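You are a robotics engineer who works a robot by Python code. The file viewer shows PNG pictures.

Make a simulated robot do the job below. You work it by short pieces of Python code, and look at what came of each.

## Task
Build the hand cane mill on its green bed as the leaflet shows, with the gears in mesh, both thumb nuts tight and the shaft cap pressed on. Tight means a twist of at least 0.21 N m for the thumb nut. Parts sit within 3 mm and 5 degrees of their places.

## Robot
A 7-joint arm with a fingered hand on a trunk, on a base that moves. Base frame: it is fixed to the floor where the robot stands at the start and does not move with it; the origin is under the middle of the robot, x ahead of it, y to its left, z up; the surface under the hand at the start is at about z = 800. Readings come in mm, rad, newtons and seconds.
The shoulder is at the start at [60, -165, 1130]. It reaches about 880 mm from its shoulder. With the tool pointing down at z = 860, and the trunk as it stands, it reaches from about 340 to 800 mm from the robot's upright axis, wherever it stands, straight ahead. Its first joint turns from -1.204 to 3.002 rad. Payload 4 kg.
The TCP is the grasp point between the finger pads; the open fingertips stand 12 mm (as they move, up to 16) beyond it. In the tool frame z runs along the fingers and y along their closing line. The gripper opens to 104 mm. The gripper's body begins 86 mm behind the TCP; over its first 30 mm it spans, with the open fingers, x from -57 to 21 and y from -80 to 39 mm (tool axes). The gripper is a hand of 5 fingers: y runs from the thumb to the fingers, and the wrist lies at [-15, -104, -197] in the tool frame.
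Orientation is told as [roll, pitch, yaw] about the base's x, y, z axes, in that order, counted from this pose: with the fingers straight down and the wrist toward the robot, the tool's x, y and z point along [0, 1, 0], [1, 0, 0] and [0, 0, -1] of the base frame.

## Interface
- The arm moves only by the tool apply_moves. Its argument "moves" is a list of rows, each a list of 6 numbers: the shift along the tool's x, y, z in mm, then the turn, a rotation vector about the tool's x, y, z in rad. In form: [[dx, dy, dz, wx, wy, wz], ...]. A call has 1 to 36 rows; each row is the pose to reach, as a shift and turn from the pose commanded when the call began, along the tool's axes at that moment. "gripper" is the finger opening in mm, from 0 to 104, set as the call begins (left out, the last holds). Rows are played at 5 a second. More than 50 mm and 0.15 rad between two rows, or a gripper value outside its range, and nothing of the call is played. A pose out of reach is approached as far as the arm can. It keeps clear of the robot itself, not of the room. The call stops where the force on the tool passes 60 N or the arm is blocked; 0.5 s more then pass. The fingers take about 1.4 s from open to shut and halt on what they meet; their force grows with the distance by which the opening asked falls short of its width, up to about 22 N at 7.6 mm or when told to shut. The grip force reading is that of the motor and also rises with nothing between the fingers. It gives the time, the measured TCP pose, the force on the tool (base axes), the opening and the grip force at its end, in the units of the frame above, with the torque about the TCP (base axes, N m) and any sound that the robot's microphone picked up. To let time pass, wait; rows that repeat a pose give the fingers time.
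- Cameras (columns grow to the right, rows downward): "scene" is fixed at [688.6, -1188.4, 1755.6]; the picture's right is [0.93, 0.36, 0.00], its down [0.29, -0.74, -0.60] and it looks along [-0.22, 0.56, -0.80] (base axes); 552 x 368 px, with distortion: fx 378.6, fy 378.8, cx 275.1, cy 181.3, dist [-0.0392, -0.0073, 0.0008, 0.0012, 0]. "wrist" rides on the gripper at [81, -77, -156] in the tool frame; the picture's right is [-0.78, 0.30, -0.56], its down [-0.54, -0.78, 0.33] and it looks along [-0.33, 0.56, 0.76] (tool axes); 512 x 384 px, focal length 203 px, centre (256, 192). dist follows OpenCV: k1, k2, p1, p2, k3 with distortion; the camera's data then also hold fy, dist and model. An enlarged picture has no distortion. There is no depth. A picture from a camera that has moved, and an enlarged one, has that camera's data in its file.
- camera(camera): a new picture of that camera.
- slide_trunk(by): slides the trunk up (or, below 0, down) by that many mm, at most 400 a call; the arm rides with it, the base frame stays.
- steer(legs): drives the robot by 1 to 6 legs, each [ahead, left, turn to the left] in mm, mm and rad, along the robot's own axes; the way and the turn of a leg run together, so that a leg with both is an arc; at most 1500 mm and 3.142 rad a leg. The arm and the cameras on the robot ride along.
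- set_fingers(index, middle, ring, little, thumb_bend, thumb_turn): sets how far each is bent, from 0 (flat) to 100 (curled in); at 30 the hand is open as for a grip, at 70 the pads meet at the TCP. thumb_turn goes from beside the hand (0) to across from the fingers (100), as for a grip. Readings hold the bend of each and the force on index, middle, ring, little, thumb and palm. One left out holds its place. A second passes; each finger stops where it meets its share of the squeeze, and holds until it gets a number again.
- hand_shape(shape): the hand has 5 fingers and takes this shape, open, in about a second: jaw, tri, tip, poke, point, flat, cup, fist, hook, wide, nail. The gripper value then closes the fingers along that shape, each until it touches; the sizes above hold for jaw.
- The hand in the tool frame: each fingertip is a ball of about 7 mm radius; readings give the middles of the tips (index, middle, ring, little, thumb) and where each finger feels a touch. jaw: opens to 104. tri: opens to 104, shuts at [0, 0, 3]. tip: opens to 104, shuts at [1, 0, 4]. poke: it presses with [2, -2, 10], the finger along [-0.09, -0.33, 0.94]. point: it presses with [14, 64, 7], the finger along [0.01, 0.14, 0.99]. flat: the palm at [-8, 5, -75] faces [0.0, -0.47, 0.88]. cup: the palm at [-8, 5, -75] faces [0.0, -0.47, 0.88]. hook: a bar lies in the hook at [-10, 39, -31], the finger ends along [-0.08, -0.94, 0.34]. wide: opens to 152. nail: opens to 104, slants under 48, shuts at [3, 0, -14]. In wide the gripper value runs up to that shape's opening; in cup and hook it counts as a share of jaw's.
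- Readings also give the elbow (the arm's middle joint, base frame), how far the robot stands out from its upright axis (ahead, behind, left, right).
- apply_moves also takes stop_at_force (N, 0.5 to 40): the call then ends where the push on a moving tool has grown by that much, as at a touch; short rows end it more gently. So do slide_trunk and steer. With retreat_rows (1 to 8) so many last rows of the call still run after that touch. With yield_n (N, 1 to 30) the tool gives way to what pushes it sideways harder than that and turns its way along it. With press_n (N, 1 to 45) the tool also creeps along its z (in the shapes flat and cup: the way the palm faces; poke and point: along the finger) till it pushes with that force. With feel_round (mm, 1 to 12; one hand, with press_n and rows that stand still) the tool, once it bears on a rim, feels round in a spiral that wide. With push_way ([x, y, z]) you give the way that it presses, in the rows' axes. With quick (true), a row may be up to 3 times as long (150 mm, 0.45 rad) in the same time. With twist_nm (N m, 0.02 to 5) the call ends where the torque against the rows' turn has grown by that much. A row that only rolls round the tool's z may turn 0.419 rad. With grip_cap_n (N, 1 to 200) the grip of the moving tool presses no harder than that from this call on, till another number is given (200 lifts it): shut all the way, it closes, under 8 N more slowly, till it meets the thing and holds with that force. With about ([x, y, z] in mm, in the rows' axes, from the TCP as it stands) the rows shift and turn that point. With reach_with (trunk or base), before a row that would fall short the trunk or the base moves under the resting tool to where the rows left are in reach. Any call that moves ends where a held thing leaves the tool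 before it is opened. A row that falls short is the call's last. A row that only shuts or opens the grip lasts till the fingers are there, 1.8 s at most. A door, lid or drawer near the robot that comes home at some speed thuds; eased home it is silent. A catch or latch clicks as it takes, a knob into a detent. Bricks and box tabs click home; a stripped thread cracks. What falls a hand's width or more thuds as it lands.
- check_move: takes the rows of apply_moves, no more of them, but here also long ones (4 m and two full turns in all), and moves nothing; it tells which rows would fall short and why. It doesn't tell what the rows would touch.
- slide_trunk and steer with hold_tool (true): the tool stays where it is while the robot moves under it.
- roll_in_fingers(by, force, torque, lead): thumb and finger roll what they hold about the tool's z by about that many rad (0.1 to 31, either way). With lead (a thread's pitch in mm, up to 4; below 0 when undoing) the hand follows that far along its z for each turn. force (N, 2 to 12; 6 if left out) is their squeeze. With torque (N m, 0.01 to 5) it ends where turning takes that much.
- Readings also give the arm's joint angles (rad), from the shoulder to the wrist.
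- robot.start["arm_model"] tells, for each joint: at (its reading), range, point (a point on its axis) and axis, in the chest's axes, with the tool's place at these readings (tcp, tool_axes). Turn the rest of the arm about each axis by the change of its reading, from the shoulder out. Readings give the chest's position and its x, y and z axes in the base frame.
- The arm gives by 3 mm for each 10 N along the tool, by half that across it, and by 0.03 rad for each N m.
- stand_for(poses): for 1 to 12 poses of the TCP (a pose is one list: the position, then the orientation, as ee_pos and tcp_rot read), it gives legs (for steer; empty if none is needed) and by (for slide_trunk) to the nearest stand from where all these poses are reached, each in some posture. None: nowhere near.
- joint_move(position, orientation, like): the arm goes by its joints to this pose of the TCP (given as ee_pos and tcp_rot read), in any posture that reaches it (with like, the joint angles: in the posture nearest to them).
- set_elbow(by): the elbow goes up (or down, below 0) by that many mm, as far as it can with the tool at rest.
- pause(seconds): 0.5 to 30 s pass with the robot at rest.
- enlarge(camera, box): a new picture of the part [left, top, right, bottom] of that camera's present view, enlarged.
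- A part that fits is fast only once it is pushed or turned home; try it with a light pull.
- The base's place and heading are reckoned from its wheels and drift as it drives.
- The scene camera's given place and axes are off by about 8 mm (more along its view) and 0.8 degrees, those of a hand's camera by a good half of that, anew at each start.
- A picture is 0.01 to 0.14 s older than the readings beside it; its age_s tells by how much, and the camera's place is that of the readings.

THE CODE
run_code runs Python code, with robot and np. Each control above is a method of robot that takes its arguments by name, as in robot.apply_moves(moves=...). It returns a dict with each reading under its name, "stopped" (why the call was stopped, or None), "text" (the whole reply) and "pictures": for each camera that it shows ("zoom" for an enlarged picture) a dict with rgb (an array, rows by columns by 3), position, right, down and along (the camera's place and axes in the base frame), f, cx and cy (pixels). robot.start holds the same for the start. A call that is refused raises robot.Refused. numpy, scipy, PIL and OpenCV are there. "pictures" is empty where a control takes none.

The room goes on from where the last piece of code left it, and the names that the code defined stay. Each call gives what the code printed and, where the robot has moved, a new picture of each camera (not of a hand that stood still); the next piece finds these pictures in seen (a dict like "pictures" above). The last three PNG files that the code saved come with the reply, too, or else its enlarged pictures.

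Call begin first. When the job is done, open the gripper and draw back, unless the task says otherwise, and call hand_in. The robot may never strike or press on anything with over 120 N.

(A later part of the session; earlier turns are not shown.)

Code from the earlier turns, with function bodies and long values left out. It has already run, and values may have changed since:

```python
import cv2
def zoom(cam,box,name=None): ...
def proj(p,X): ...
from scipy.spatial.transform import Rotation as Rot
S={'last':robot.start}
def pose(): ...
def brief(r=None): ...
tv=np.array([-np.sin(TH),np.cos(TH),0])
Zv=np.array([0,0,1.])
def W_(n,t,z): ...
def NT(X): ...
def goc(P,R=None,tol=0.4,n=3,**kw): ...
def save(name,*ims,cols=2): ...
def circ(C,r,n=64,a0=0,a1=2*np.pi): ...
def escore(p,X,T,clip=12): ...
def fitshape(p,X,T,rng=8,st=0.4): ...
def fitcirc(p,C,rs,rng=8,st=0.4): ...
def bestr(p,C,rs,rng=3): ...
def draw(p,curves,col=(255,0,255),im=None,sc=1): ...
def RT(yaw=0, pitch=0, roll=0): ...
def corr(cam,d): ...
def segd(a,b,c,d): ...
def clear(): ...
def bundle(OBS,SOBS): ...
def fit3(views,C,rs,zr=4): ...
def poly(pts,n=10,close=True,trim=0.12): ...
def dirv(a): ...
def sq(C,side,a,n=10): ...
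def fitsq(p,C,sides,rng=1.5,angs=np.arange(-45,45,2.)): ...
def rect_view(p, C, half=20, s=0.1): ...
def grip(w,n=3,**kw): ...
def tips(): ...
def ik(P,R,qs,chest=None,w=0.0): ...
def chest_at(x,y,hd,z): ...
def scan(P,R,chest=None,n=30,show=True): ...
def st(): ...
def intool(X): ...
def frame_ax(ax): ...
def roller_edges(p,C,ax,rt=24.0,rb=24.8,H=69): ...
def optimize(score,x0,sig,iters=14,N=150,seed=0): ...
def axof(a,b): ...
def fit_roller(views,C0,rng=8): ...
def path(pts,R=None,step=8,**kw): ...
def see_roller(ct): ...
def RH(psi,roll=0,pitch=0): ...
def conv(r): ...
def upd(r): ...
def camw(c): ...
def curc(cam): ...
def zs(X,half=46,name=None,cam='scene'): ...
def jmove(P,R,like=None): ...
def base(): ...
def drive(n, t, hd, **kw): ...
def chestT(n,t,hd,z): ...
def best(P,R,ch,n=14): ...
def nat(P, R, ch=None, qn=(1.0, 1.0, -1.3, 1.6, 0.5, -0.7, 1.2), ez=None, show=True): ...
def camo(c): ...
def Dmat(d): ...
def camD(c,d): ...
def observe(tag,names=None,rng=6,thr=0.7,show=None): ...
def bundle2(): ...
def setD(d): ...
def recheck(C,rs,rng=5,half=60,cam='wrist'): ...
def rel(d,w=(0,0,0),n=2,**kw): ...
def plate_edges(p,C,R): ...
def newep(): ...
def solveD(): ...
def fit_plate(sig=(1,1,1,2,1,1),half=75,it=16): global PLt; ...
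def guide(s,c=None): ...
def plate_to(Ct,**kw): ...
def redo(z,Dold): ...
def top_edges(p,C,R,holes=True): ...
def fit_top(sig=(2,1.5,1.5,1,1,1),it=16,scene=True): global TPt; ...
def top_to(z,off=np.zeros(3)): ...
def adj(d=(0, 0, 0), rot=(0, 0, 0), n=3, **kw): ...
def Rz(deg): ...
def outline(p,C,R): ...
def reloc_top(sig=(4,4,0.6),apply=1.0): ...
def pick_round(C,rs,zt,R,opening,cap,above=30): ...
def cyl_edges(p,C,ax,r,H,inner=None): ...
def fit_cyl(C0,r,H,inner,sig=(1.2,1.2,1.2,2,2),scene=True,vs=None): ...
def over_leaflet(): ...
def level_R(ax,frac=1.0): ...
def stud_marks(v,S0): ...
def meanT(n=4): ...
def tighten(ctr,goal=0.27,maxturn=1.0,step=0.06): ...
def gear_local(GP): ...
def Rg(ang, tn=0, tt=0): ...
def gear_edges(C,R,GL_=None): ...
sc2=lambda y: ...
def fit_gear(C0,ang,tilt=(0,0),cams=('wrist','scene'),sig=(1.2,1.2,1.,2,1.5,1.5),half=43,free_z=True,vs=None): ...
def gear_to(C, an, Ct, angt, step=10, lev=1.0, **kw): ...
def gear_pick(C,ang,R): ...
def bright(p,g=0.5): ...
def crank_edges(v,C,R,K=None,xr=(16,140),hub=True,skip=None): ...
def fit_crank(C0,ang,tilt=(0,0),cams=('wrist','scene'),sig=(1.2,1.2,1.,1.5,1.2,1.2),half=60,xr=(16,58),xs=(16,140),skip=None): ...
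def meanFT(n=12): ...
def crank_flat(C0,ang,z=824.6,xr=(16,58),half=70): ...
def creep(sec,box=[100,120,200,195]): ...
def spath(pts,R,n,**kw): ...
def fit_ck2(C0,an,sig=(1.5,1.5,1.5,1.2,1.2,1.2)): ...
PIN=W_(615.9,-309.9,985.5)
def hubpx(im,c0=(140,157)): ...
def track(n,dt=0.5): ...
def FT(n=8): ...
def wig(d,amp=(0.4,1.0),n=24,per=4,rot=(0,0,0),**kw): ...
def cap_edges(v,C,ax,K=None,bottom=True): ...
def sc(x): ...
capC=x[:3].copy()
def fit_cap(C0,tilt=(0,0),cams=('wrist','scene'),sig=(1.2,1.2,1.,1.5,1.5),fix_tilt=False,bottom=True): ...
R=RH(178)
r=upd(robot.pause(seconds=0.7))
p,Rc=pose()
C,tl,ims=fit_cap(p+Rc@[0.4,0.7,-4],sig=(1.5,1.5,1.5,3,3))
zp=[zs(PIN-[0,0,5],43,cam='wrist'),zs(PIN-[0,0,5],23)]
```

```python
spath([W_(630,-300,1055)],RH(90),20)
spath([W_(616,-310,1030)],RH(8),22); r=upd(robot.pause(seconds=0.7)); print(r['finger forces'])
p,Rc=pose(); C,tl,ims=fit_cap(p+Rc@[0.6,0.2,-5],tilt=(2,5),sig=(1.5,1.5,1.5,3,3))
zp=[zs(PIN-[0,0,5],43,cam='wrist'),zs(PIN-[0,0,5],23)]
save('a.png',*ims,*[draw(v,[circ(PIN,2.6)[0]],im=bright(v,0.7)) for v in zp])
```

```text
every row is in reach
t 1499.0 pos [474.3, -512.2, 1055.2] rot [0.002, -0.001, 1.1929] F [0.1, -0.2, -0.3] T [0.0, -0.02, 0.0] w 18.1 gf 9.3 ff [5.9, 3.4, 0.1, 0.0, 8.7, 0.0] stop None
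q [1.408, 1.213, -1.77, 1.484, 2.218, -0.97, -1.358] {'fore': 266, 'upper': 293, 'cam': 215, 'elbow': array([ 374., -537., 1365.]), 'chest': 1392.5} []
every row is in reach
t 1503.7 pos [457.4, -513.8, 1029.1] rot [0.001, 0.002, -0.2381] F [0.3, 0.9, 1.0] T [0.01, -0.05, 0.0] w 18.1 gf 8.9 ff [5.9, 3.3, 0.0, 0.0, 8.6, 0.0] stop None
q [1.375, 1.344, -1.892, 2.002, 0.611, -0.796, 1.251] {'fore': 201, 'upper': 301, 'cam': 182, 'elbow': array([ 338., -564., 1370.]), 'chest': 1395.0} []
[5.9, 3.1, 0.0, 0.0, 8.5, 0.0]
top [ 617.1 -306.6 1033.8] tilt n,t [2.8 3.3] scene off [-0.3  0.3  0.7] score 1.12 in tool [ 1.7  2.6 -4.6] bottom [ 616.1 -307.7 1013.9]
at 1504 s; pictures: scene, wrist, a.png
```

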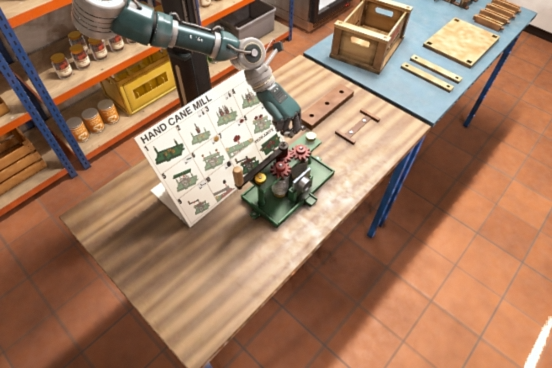

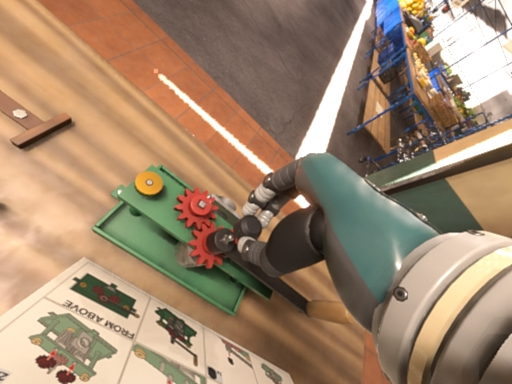

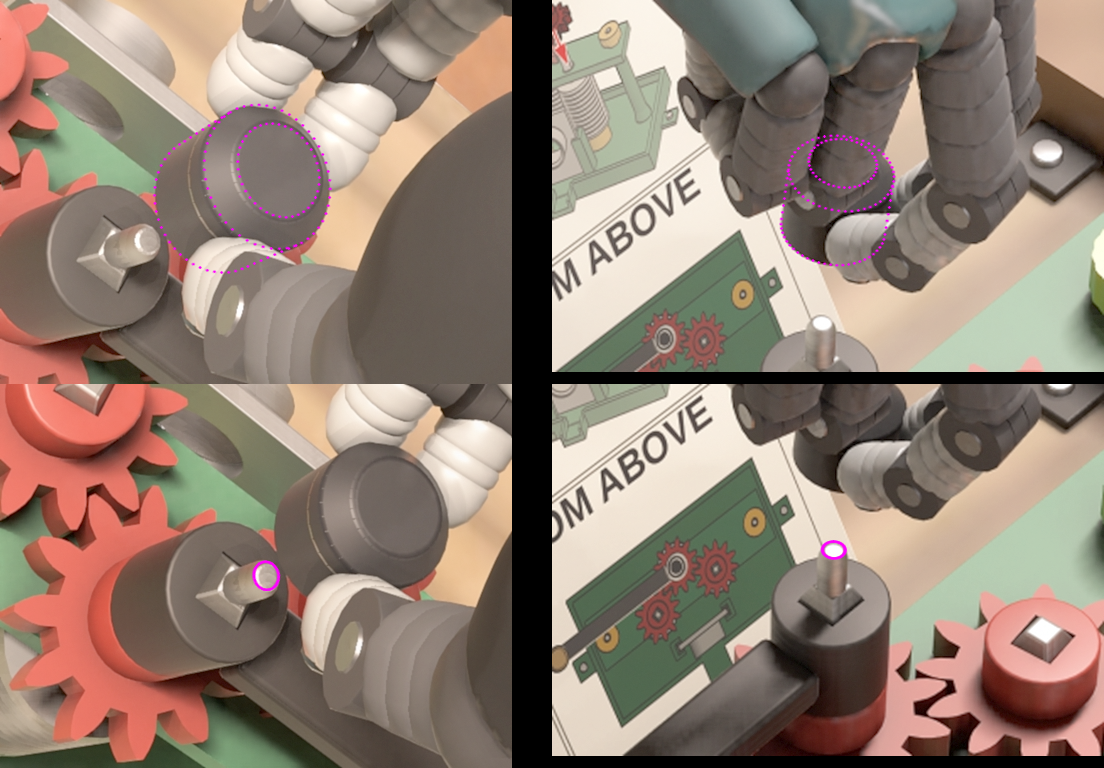

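```python
def cap_to(C,tl,Ct,**kw):
    p,Rc=pose(); ax=axof(*tl); ax/=np.linalg.norm(ax); D=Rot.from_rotvec(np.cross(ax,Zv)).as_matrix()
    return goc(Ct+D@(p-C),D@Rc,**kw)
cap_to(C,(2.9,3.9),PIN+[0,0,24],tol=0.7,step=5,astep=0.03); st(); upd(robot.pause(seconds=0.7))
C,tl,ims=fit_cap(PIN+[0,0,24],sig=(1.5,1.5,1.5,2,2))
Ck,ak,im2=fit_ck2(W_(616.5,-310.6,968.6),(-89.9,0.9,-1.5),sig=(1,1,1,.5,.5,.5))
save('a.png',*ims,*im2)
```

```text
t 1507.1 pos [454.9, -515.4, 1004.1] rot [0.057, -0.063, -0.2451] F [-1.1, -0.5, 0.8] T [-0.01, 0.0, -0.03] w 18.1 gf 8.8 ff [5.9, 3.3, 0.0, 0.0, 8.5, 0.1] stop None
q [1.267, 1.353, -1.885, 1.976, 0.412, -0.675, 1.428] {'fore': 168, 'upper': 294, 'cam': 159, 'elbow': array([ 332., -565., 1361.]), 'chest': 1395.0} []
top [ 614.9 -306.8 1008.6] tilt n,t [-0.1 -0.3] scene off [-0.4 -0.4  0.2] score 1.10 in tool [ 4.2  2.7 -4.3] bottom [ 614.9 -306.7  988.6]
hub [ 616.  -309.   968.2] ang -90.0 tilt n,t [ 1.  -1.8] scene off [-0.4 -0.5 -0.1] score 1.27 in tool [-0.4  0.9 35.9] bottom [ 615.3 -308.4  941.8]
at 1508 s; pictures: scene, wrist, a.png
```

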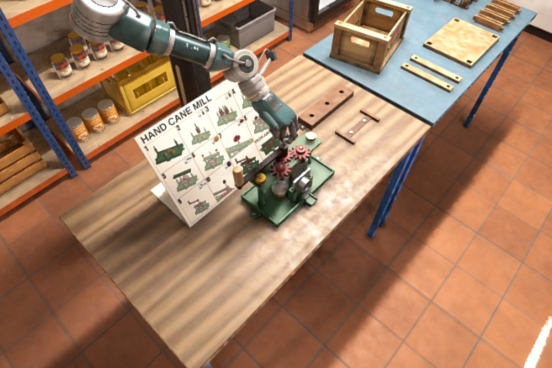

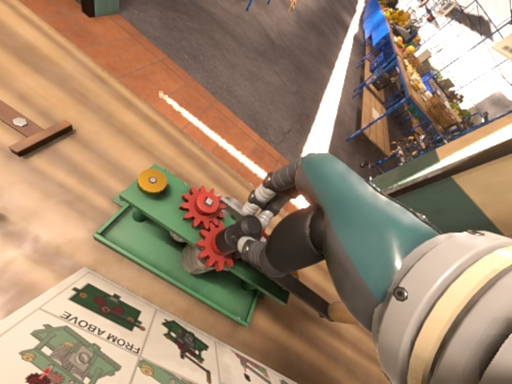

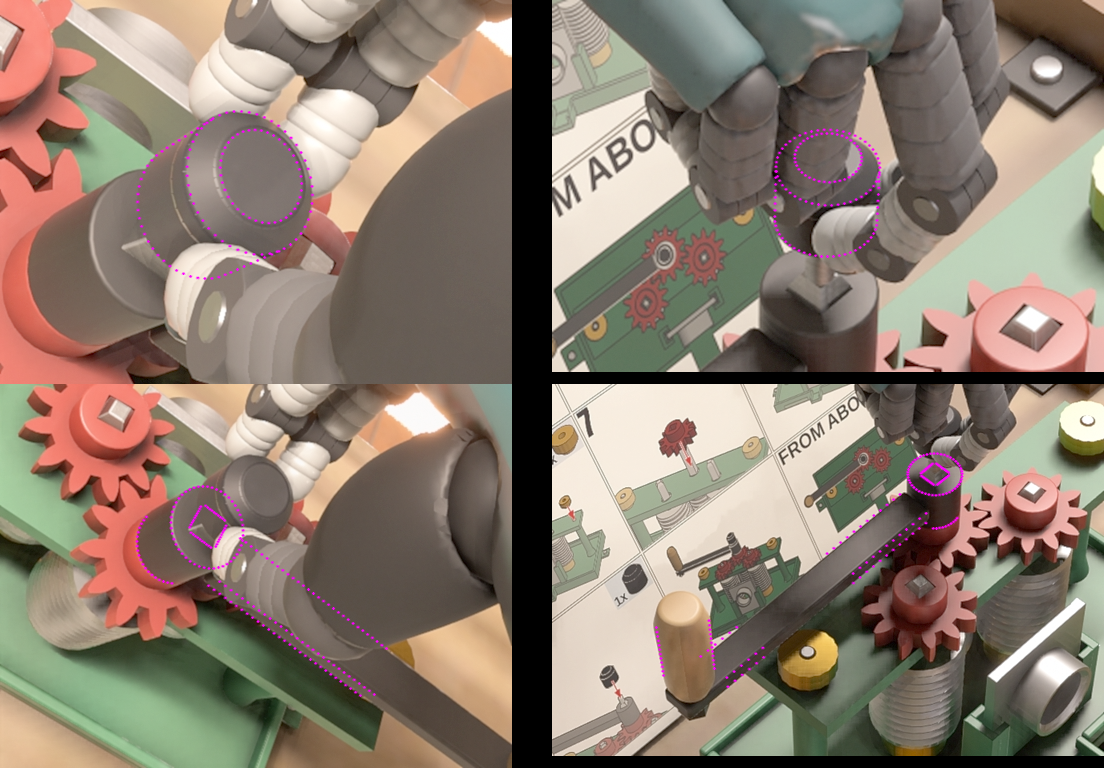

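```python
adj((0.7,-1.9,-1),n=3); upd(robot.pause(seconds=0.7))
C,tl,ims=fit_cap(PIN+[0,0,22.5],sig=(1.2,1.2,1.2,1.5,1.5))
Cg,ag,im2=fit_gear(W_(644.9,-266,942.3),8.5,sig=(1,1,1,1,.5,.5))
Ck,ak,im2=fit_ck2(W_(616.5,-310.6,968.6),(-89.9,0.9,-1.5),sig=(1,1,1,.5,.5,.5))
zp=[zs(PIN,43,cam='wrist'),zs(PIN,23)]
save('a.png',*ims,*[draw(v,[circ(PIN,11.7)[0],circ(PIN-[0,0,10],3.5)[0]],im=bright(v,0.7)) for v in zp])
```

```text
t 1508.7 pos [457.0, -517.4, 1003.6] rot [0.057, -0.063, -0.2451] F [-0.1, -0.3, 0.9] T [-0.03, 0.0, -0.02] w 18.1 gf 8.9 ff [6.0, 3.4, 0.0, 0.0, 8.5, 0.1] stop None
top [ 616.1 -310.6 1008.6] tilt n,t [0.8 0.2] scene off [-0.2  0.1  0.2] score 1.15 in tool [ 1.7  1.1 -4.8] bottom [ 615.8 -310.7  988.6]
hub [ 645.1 -266.   942.3] ang 8.6 tilt n,t [ 0.4 -0. ] scene off [-0.3  0.   0.1] score 1.55 in tool [38.2 31.6 65.7]
hub [ 616.3 -309.8  968.6] ang -90.0 tilt n,t [ 0.9 -1.9] scene off [-0.2  0.1  0.3] score 1.23 in tool [ 0.2 -1.1 35.1] bottom [ 615.8 -308.9  942.4]
at 1509 s; pictures: scene, wrist, a.png
```

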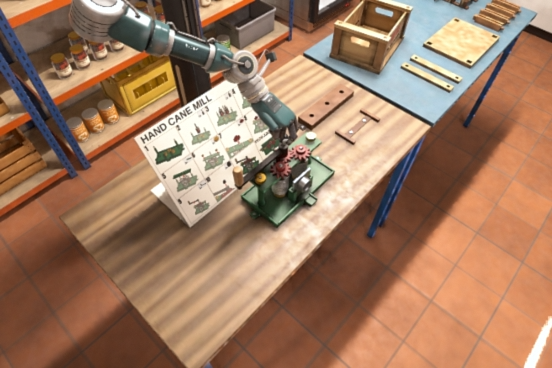

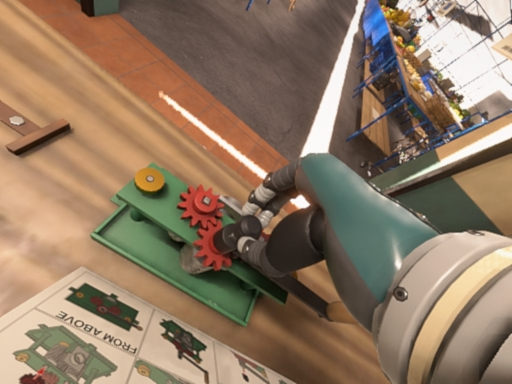

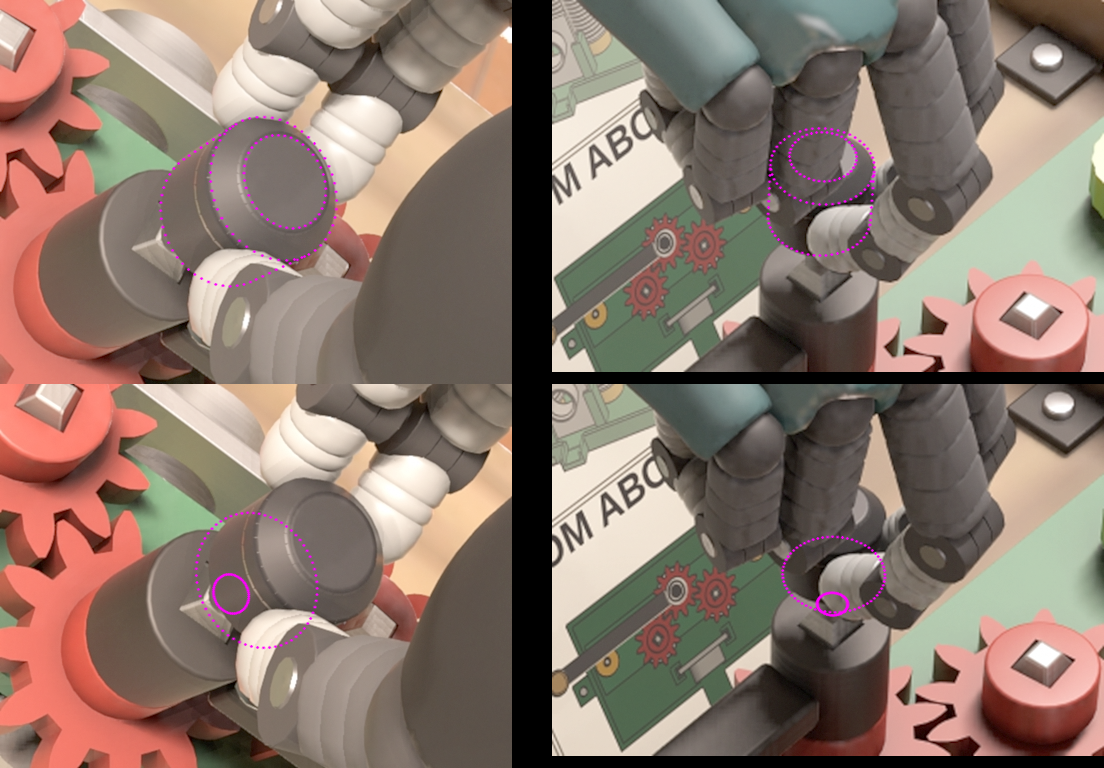

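```python
r=adj((0,0.5,-16),n=14,stop_at_force=3); r=upd(robot.pause(seconds=0.7)); brief(r); print(NT(r['mean force']))
p,Rc=pose(); C,tl,ims=fit_cap(p+Rc@[1.7,1.3,-4.8],sig=(1.2,1.2,1.5,2.5,2.5))
zp=[zs(PIN-[0,0,5],43,cam='wrist'),zs(PIN-[0,0,5],23)]
save('a.png',*ims,*[bright(v,0.7) for v in zp])
```

```text
t 1513.0 pos [455.7, -517.9, 987.7] rot [0.055, -0.063, -0.2451] F [0.3, -1.3, 1.4] T [0.01, -0.02, -0.01] w 11.5 gf 6.8 ff [3.8, 3.4, 0.1, 0.1, 5.8, 0.1] stop None
t 1513.7 pos [455.8, -517.9, 987.8] rot [0.055, -0.063, -0.2451] F [-0.3, -2.1, 1.0] T [0.0, 0.0, -0.01] w 11.5 gf 7.1 ff [3.8, 3.3, 0.1, 0.1, 5.9, 0.0] stop None
[ 0.2 -1.   1.1]
top [ 616.7 -311.5  993.7] tilt n,t [ 5.2 -5.1] scene off [-0.4 -0.  -0.1] score 1.08 in tool [ 1.6  2.4 -5.7] bottom [ 614.9 -309.7  973.9]
at 1514 s; pictures: scene, wrist, a.png
```

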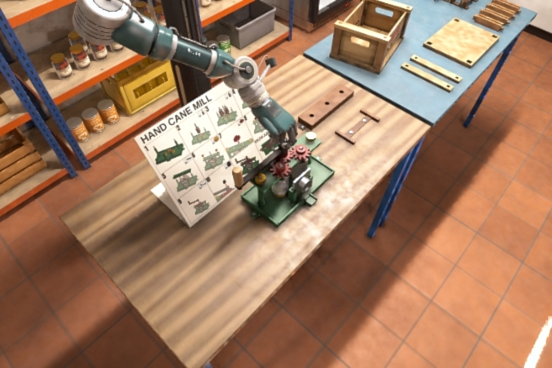

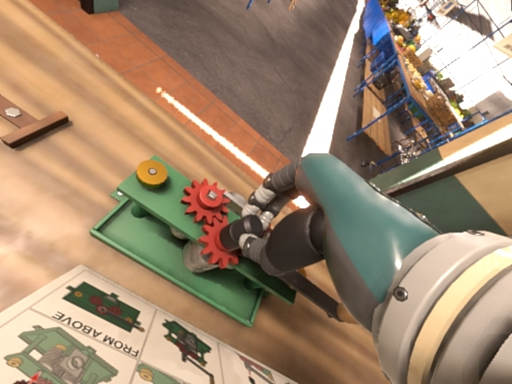

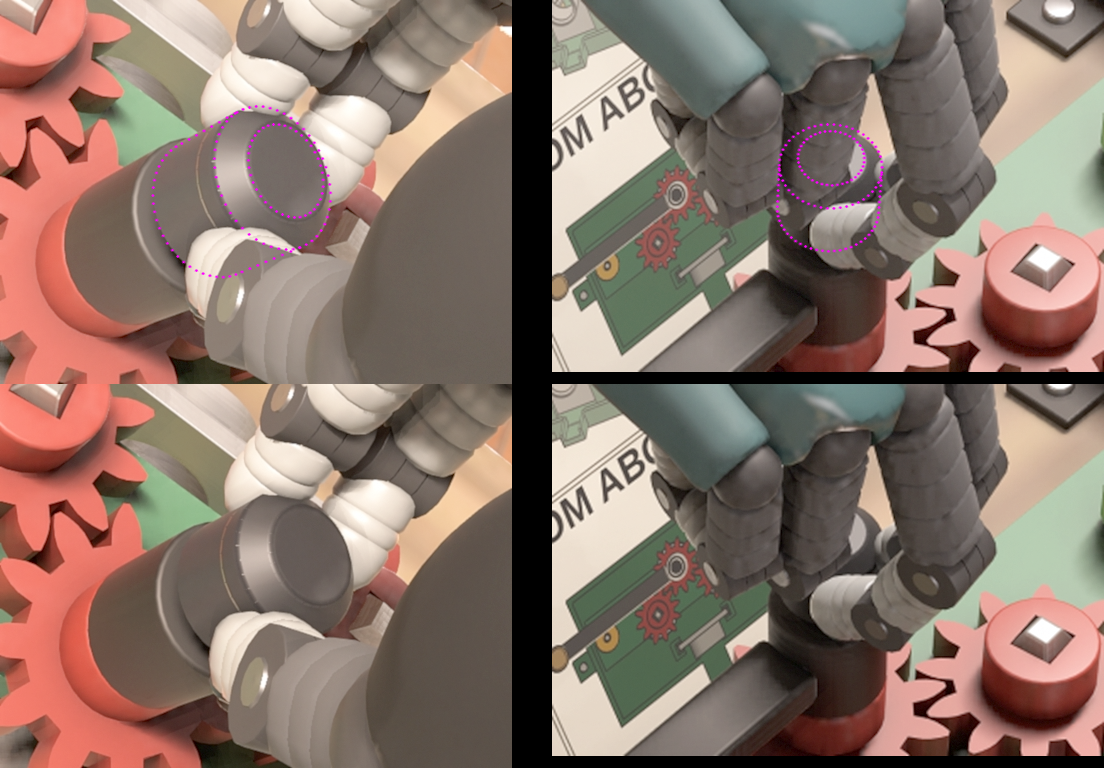

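```python
print(S['last']['bend'])
r=upd(robot.set_fingers(index=57,middle=57,thumb_bend=56)); brief(r); print(r['fingertips'])
r=adj((0,0,25),n=5,stop_at_force=3)
path([W_(616,-312,1045),W_(640,-345,1060)],RH(8),step=15); st(); upd(robot.pause(seconds=0.7))
C,tl,ims=fit_cap(W_(616,-310,992),sig=(1.2,1.2,2,3,3))
zp=[zs(PIN-[0,0,5],43,cam='wrist'),zs(PIN-[0,0,5],23)]
save('a.png',*ims,*[bright(v,0.7) for v in zp])
```

```text
[67.0, 68.0, 100.0, 100.0, 64.0, 100.0]
t 1514.6 pos [455.9, -518.0, 987.4] rot [0.058, -0.059, -0.2451] F [0.6, 1.5, -0.5] T [0.05, 0.03, 0.0] w 36.5 gf 0.0 ff [0.0, 0.1, 0.1, 0.0, 0.0, 0.0] stop None
[[6.2, 25.1, 4.1], [-10.2, 24.6, 2.8], [-24.4, -9.1, -63.3], [-36.2, -8.6, -67.1], [-2.8, -26.1, 3.3]]
t 1516.2 pos [455.5, -517.8, 1011.1] rot [0.057, -0.061, -0.2431] F [0.5, 0.1, 0.2] T [0.01, 0.02, 0.02] w 36.8 gf 0.1 ff [0.0, 0.0, 0.0, 0.0, 0.0, 0.0] stop None
t 1518.1 pos [467.1, -557.4, 1059.8] rot [0.006, 0.001, -0.2381] F [0.4, 0.3, -0.2] T [-0.01, -0.01, 0.02] w 36.8 gf 0.0 ff [0.1, 0.0, 0.0, 0.0, 0.1, 0.1] stop None
q [1.4, 1.412, -1.808, 1.936, 0.812, -0.757, 1.014] {'fore': 236, 'upper': 314, 'cam': 221, 'elbow': array([ 318., -574., 1378.]), 'chest': 1395.0} []
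top [ 616.1 -311.2  993.2] tilt n,t [ 0.6 -0.5] scene off [-0.1  0.  -0. ] score 1.50 in tool [ 36.8 -18.8  66.6] bottom [ 615.9 -311.   973.2]
at 1519 s; pictures: scene, wrist, a.png
```

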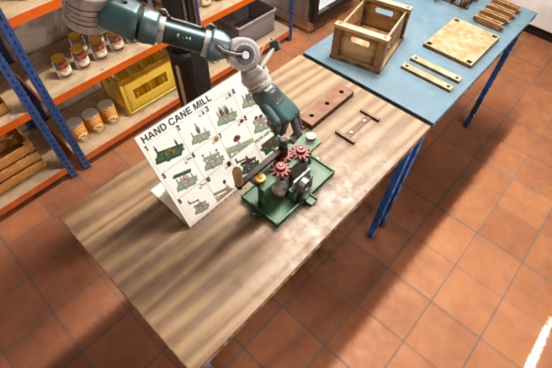

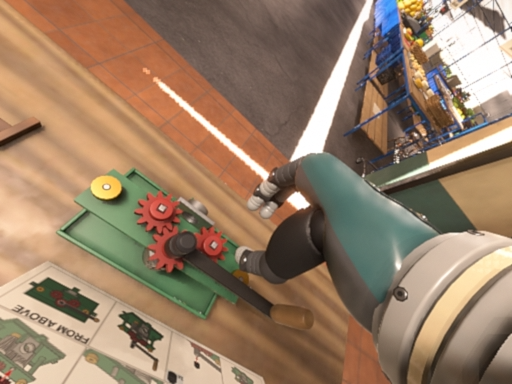

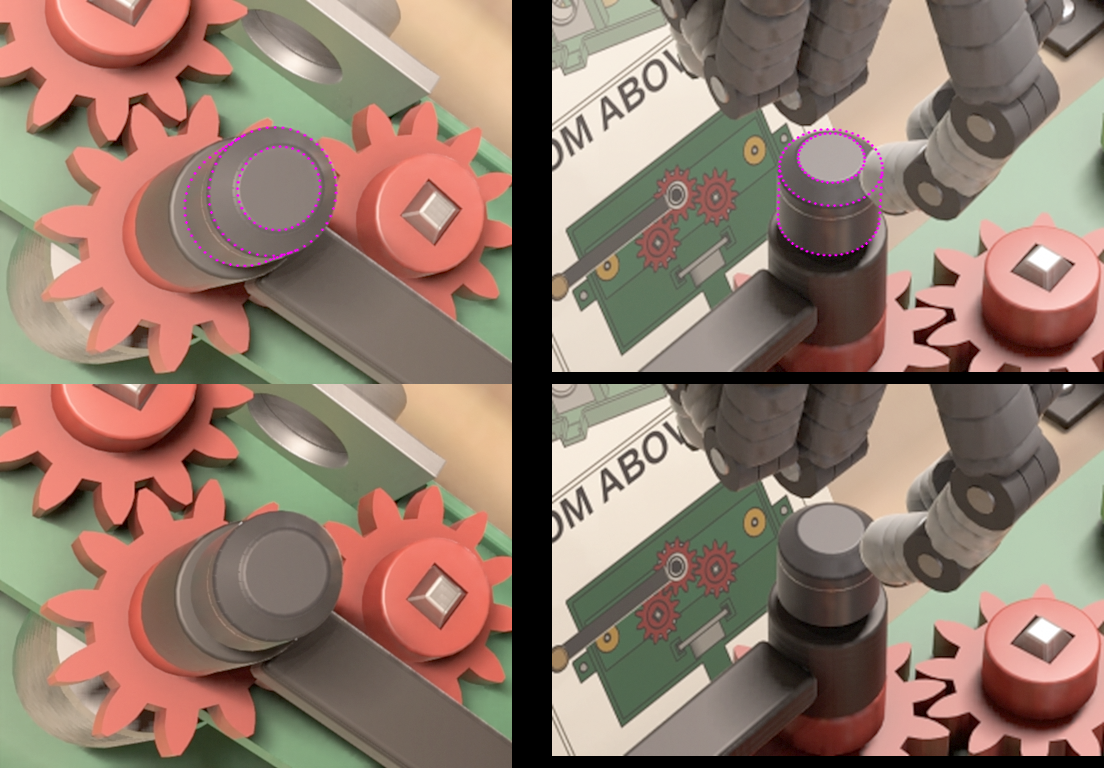

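```python
r=upd(robot.hand_shape(shape='poke')); r=upd(robot.pause(seconds=1.5)); print(r['fingertips'])
R=RH(5); CT=W_(616.1,-310.7,993.2); ctc=np.array([2.1,1.8,11.5])
goc(CT+[0,0,20]-R@ctc,R,tol=0.6,step=15); st()
goc(CT+[0,0,4]-R@ctc,R,tol=0.6,step=5); r=upd(robot.pause(seconds=0.5)); print(r['fingertips'][0],NT(tips()[0]))
r=adj((0,0,-7),n=7,stop_at_force=2.5); r=upd(robot.pause(seconds=0.5)); brief(r); print(NT(tips()[0]),r.get('touch'),NT(r['mean force']))
zp=[zs(PIN-[0,0,0],43,cam='wrist'),zs(PIN-[0,0,5],23)]
save('a.png',*[draw(v,[CT,tips()[0]],im=bright(v,0.7)) for v in zp])
```

```text
[[2.2, 0.0, 3.2], [-9.6, -4.3, -46.5], [-25.2, -7.4, -54.1], [-36.8, -9.1, -61.7], [7.2, -2.5, -40.2]]
t 1525.0 pos [452.5, -518.3, 1025.3] rot [0.001, -0.001, -0.2911] F [0.5, 1.5, -0.5] T [0.02, -0.01, -0.03] w 0.0 gf 0.0 ff [0.1, 0.0, 0.0, 0.0, 0.0, 0.1] stop None
q [1.354, 1.346, -1.89, 2.011, 0.567, -0.822, 1.328] {'fore': 195, 'upper': 301, 'cam': 180, 'elbow': array([ 336., -563., 1369.]), 'chest': 1395.3} []
t 1527.9 pos [452.8, -517.3, 1008.2] rot [0.004, 0.002, -0.2911] F [0.3, -0.8, -0.5] T [0.01, 0.01, 0.02] w 0.0 gf 0.1 ff [0.1, 0.1, 0.1, 0.0, 0.0, 0.1] stop None
[2.2, 0.0, 3.2] [ 611.7 -311.  1004.9]
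t 1530.2 pos [454.0, -517.5, 1005.8] rot [0.006, 0.002, -0.2911] F [-0.5, 0.4, 1.5] T [0.01, 0.0, 0.01] w 0.0 gf 0.0 ff [1.1, 0.0, 0.0, 0.0, 0.0, 0.0] stop stopped in row 6: the force on the tool changed by as much as was asked; the commanded pose now lies on the row's line, as far along as the tool got
t 1530.7 pos [454.3, -517.2, 1006.0] rot [0.006, 0.0, -0.2891] F [-0.8, -0.6, 0.6] T [-0.03, 0.0, 0.0] w 0.0 gf 0.0 ff [1.1, 0.1, 0.1, 0.0, 0.0, 0.0] stop None
[ 613.2 -310.7 1003.3] [[4.5, 4.5, 10.5], None, None, None, None] [-0.2  0.5  1.2]
at 1531 s; pictures: scene, wrist, a.png
```

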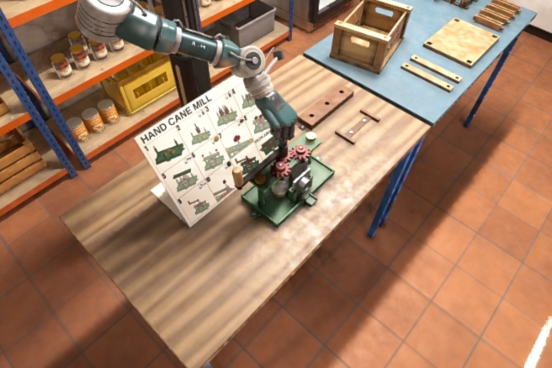

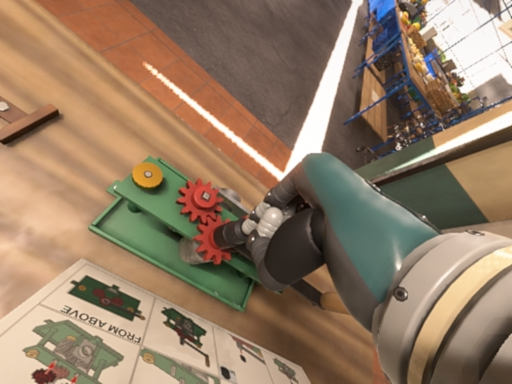

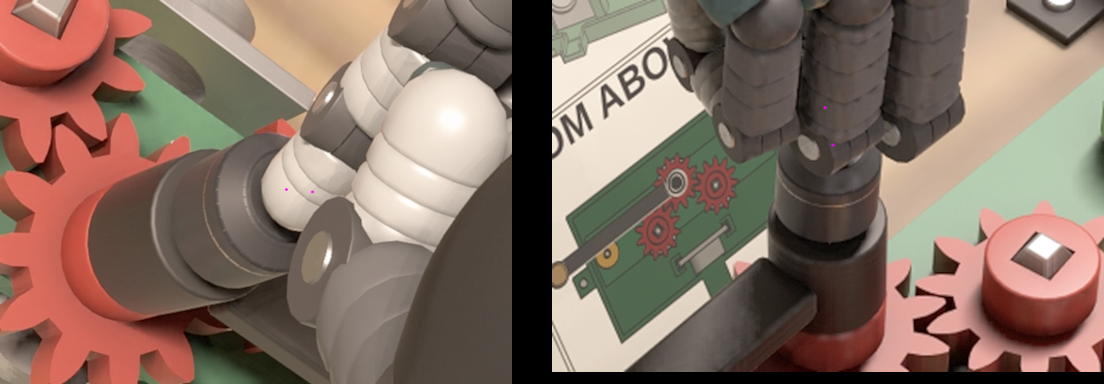

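```python
ims=[]
def pstage(dz,sf):
    r=adj((0,0,-dz),n=int(dz/0.7),stop_at_force=sf); snd=[l for l in r['text'].split('\n') if 'sound' in l or 'click' in l]
    r=upd(robot.pause(seconds=0.5)); snd+=[l for l in r['text'].split('\n') if 'sound' in l or 'click' in l]
    print('  TCP',NT(pose()[0]),'tip',NT(tips()[0]),'touch',r.get('touch',[None])[0],'F',NT(r['mean force']),snd)
    ims.append(bright(zoom('scene',[270,143,296,163]),0.6)); return NT(r['mean force'])[2],snd
ims.append(bright(zoom('scene',[270,143,296,163]),0.6))
F,s=pstage(4,12); F,s=pstage(4,12)
save('a.png',*ims,cols=3)
```

```text
t 1532.5 pos [455.6, -517.4, 1004.2] rot [0.002, -0.006, -0.2881] F [0.3, 0.6, 6.0] T [0.02, 0.01, -0.01] w 0.0 gf 0.0 ff [6.2, 0.1, 0.1, 0.1, 0.0, 0.1] stop None
  TCP [ 614.2 -312.7 1004.3] tip [ 613.2 -310.8 1001.2] touch [5.9, 2.7, 11.1] F [-1.2  0.6  6.6] []
t 1534.7 pos [457.0, -516.9, 1003.4] rot [0.004, -0.013, -0.2901] F [-1.8, -0.5, 15.5] T [0.08, -0.04, -0.03] w 0.0 gf 0.1 ff [14.7, 0.0, 0.1, 0.0, 0.0, 0.1] stop None
  TCP [ 615.1 -311.5 1003.9] tip [ 614.4 -309.7 1001. ] touch [4.7, 2.7, 10.8] F [-1.8 -1.  15.1] []
at 1535 s; pictures: scene, wrist, a.png
```

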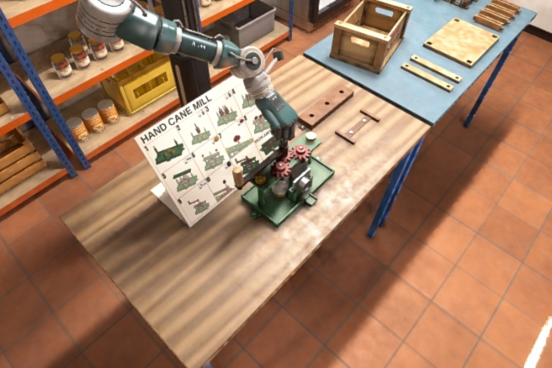

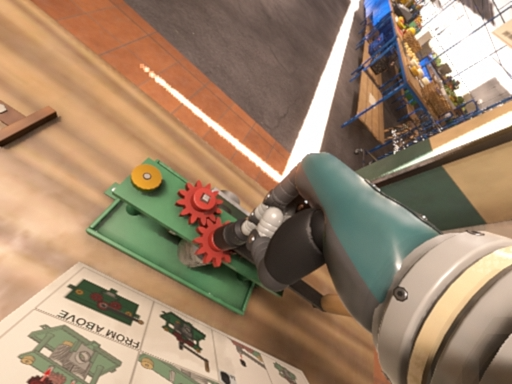

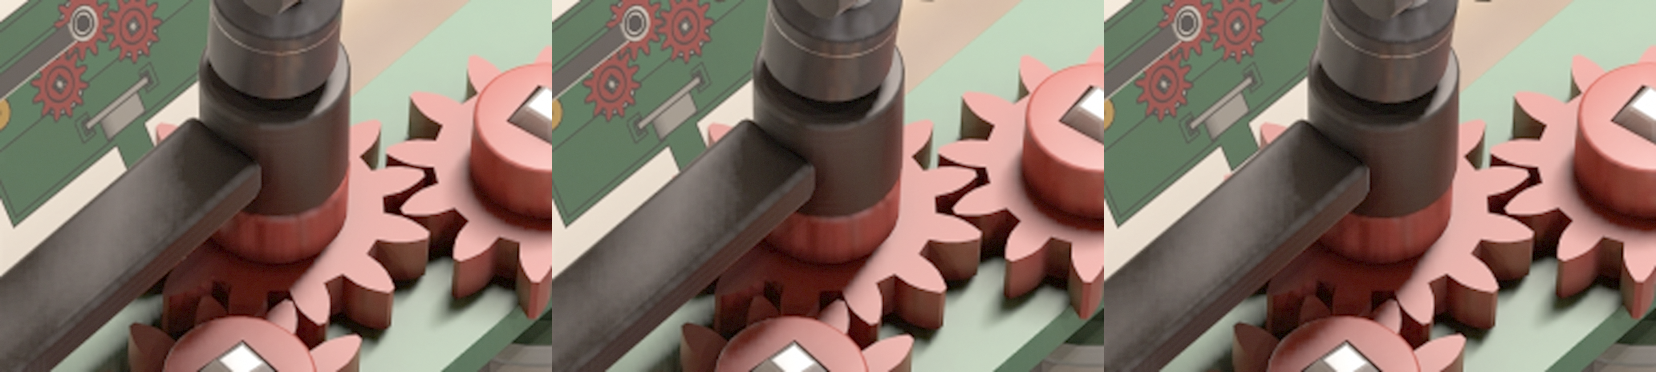

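```python
F,s=pstage(4.2,12)
if F>18 and not s: F,s=pstage(4.2,10)
save('a.png',ims[0],*ims[2:],cols=2)
```

```text
t 1536.8 pos [458.9, -517.4, 1003.8] rot [0.009, -0.017, -0.2871] F [-2.7, 0.2, 20.6] T [0.08, -0.06, 0.0] w 0.0 gf 0.0 ff [21.0, 0.0, 0.0, 0.0, 0.1, 0.0] stop None
  TCP [ 617.2 -311.5 1003.5] tip [ 616.5 -309.8 1000.4] touch [4.9, 2.8, 10.4] F [-2.3 -0.  20.8] []
t 1539.2 pos [459.1, -516.9, 1003.4] rot [0.01, -0.019, -0.2871] F [-1.3, 0.2, 26.7] T [0.14, -0.07, -0.04] w 0.0 gf 0.0 ff [26.8, 0.0, 0.1, 0.1, 0.0, 0.0] stop None
  TCP [ 616.1 -311.3 1003. ] tip [ 614.2 -308.  1001.6] touch [5.3, 2.6, 9.3] F [-1.8 -0.4 26.9] []
at 1540 s; pictures: scene, wrist, a.png
```

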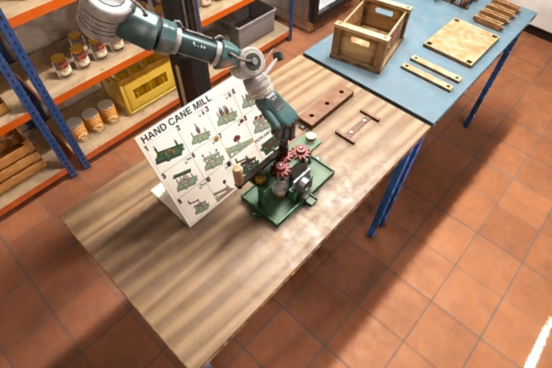

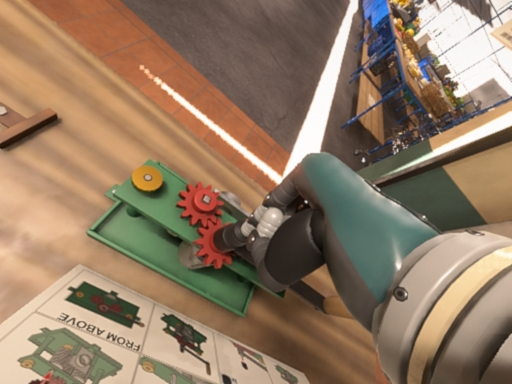

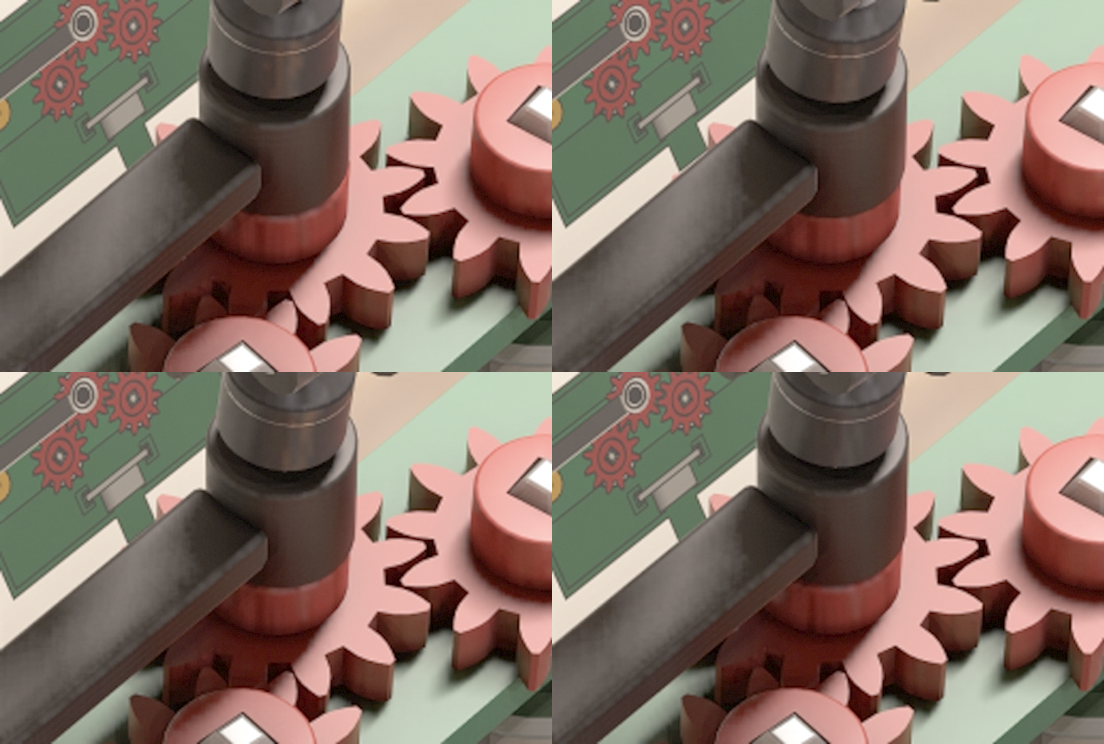

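```python
print(S['last']['text'])
r=adj((0,0,22),n=12); print([l for l in r['text'].split('\n') if ':' not in l or 'sound' in l])
path([W_(616,-312,1045),W_(600,-400,1075)],RH(5),step=15); st(); upd(robot.pause(seconds=0.7))
C,tl,ims2=fit_cap(W_(616,-310,992),sig=(1.2,1.2,2,3,3))
save('a.png',*ims2)
# leaflet panels
def leaf_pt(t,z): return W_(385+(1072-z)*(535-385)/(1072-801),t,z)
z1=zs(leaf_pt(-350,835),43,cam='wrist'); z2=zs(leaf_pt(-455,835),43,cam='wrist'); z3=zs(leaf_pt(-350,835),16); z4=zs(leaf_pt(-455,835),16)
save('b.png',z1,z2,z3,z4)
```

```text
t: 1539.7
ee_pos: [462.5, -520.1, 1003.0]
tcp_rot: [0.008, -0.019, -0.296]
force: [-2.0, -0.5, 27.2]
mean force: [-1.79, 0.27, 26.9]
ft_torque: [0.1, -0.09, 0.01]
width: 0.0
gripper_force: 0.0
shape: poke
bend: [71.0, 93.0, 95.0, 96.0, 100.0, 100.0]
finger forces: [26.6, 0.0, 0.0, 0.1, 0.1, 0.1]
fingertips: [[3.5, -1.7, 1.4], [-9.6, -4.3, -46.5], [-25.2, -7.4, -54.1], [-36.8, -9.1, -61.7], [6.6, -4.2, -40.4]]
touch: [[5.3, 2.6, 9.3], -, -, -, -]
joint angles: [1.283, 1.304, -1.88, 1.95, 0.485, -0.77, 1.396]
elbow: [118.2, -647.1, 1355.6]
trunk travel left (down, up): [-891.0, 19.0]
robot x, y, heading: [21.8, -139.8, -0.132]
stands out: [528.0, 240.0, 240.0, 561.0]
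chest position: [20.1, -142.7, 1395.9]
chest axes: [[0.9914, -0.1306, 0.0016], [0.1306, 0.9914, 0.0019], [-0.0018, -0.0016, 1.0]]
t 1542.6 pos [456.5, -517.9, 1010.2] rot [0.002, -0.003, -0.2851] F [-0.2, 0.6, -0.5] T [0.0, -0.06, 0.01] w 0.0 gf 0.0 ff [0.1, 0.0, 0.0, 0.0, 0.0, 0.0] stop None
[]
t 1545.6 pos [407.7, -594.0, 1076.1] rot [0.002, -0.003, -0.2851] F [-0.2, -0.3, 1.1] T [0.03, 0.01, 0.02] w 0.0 gf 0.2 ff [0.0, 0.0, 0.1, 0.1, 0.0, 0.0] stop None
q [1.381, 1.621, -1.78, 2.035, 0.845, -0.733, 0.934] {'fore': 229, 'upper': 345, 'cam': 205, 'elbow': array([ 253., -598., 1390.]), 'chest': 1394.5} []
top [ 616.5 -310.   992.5] tilt n,t [ 0.7 -0. ] scene off [-0.1  0.1 -0.1] score 1.65 in tool [89.3 26.5 84.2] bottom [ 616.3 -310.   972.5]
at 1546 s; pictures: scene, wrist, a.png, b.png
```

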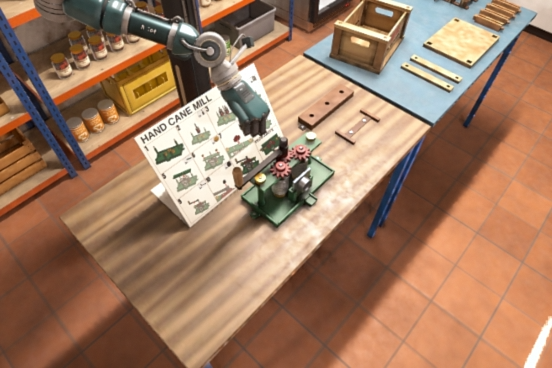

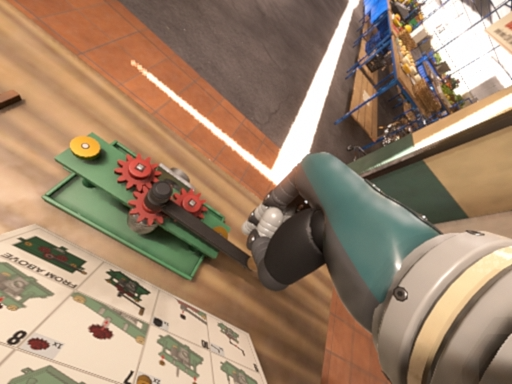

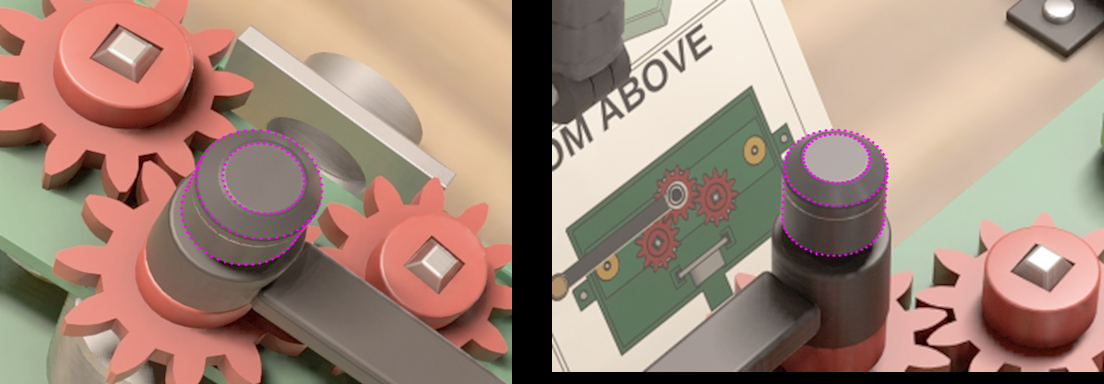

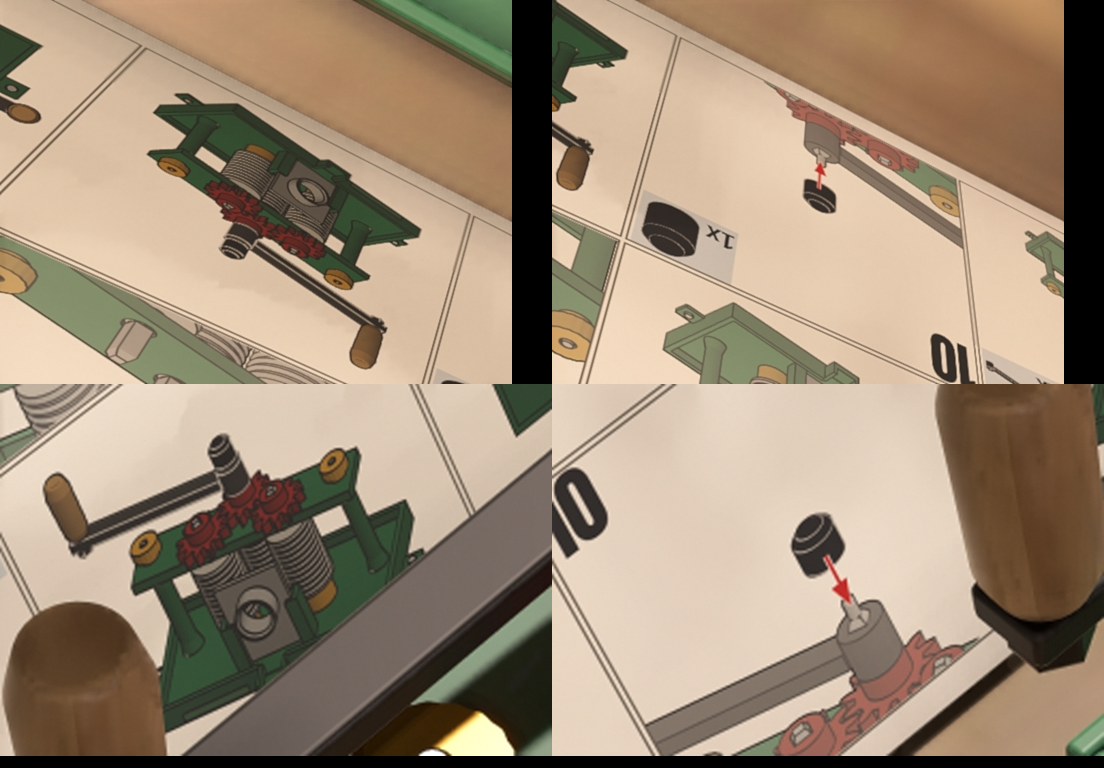

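```python
def leaf_rect(p,t0,z0,half,s=0.06):
    g=np.arange(-half,half,s); up=leaf_pt(0,901)-leaf_pt(0,801); up/=np.linalg.norm(up)
    X=leaf_pt(t0,z0)+g[None,:,None]*tv-g[:,None,None]*up
    uv=proj(p,X).astype(np.float32); return cv2.remap(p['rgb'],uv[...,0],uv[...,1],cv2.INTER_CUBIC)
z5=zs(leaf_pt(-350,862),20,cam='wrist'); z6=zs(leaf_pt(-350,862),8)
save('a.png',leaf_rect(z5,-350,860,22,0.05),leaf_rect(z6,-350,860,22,0.05))
```

```text
at 1546 s; pictures: a.png
```

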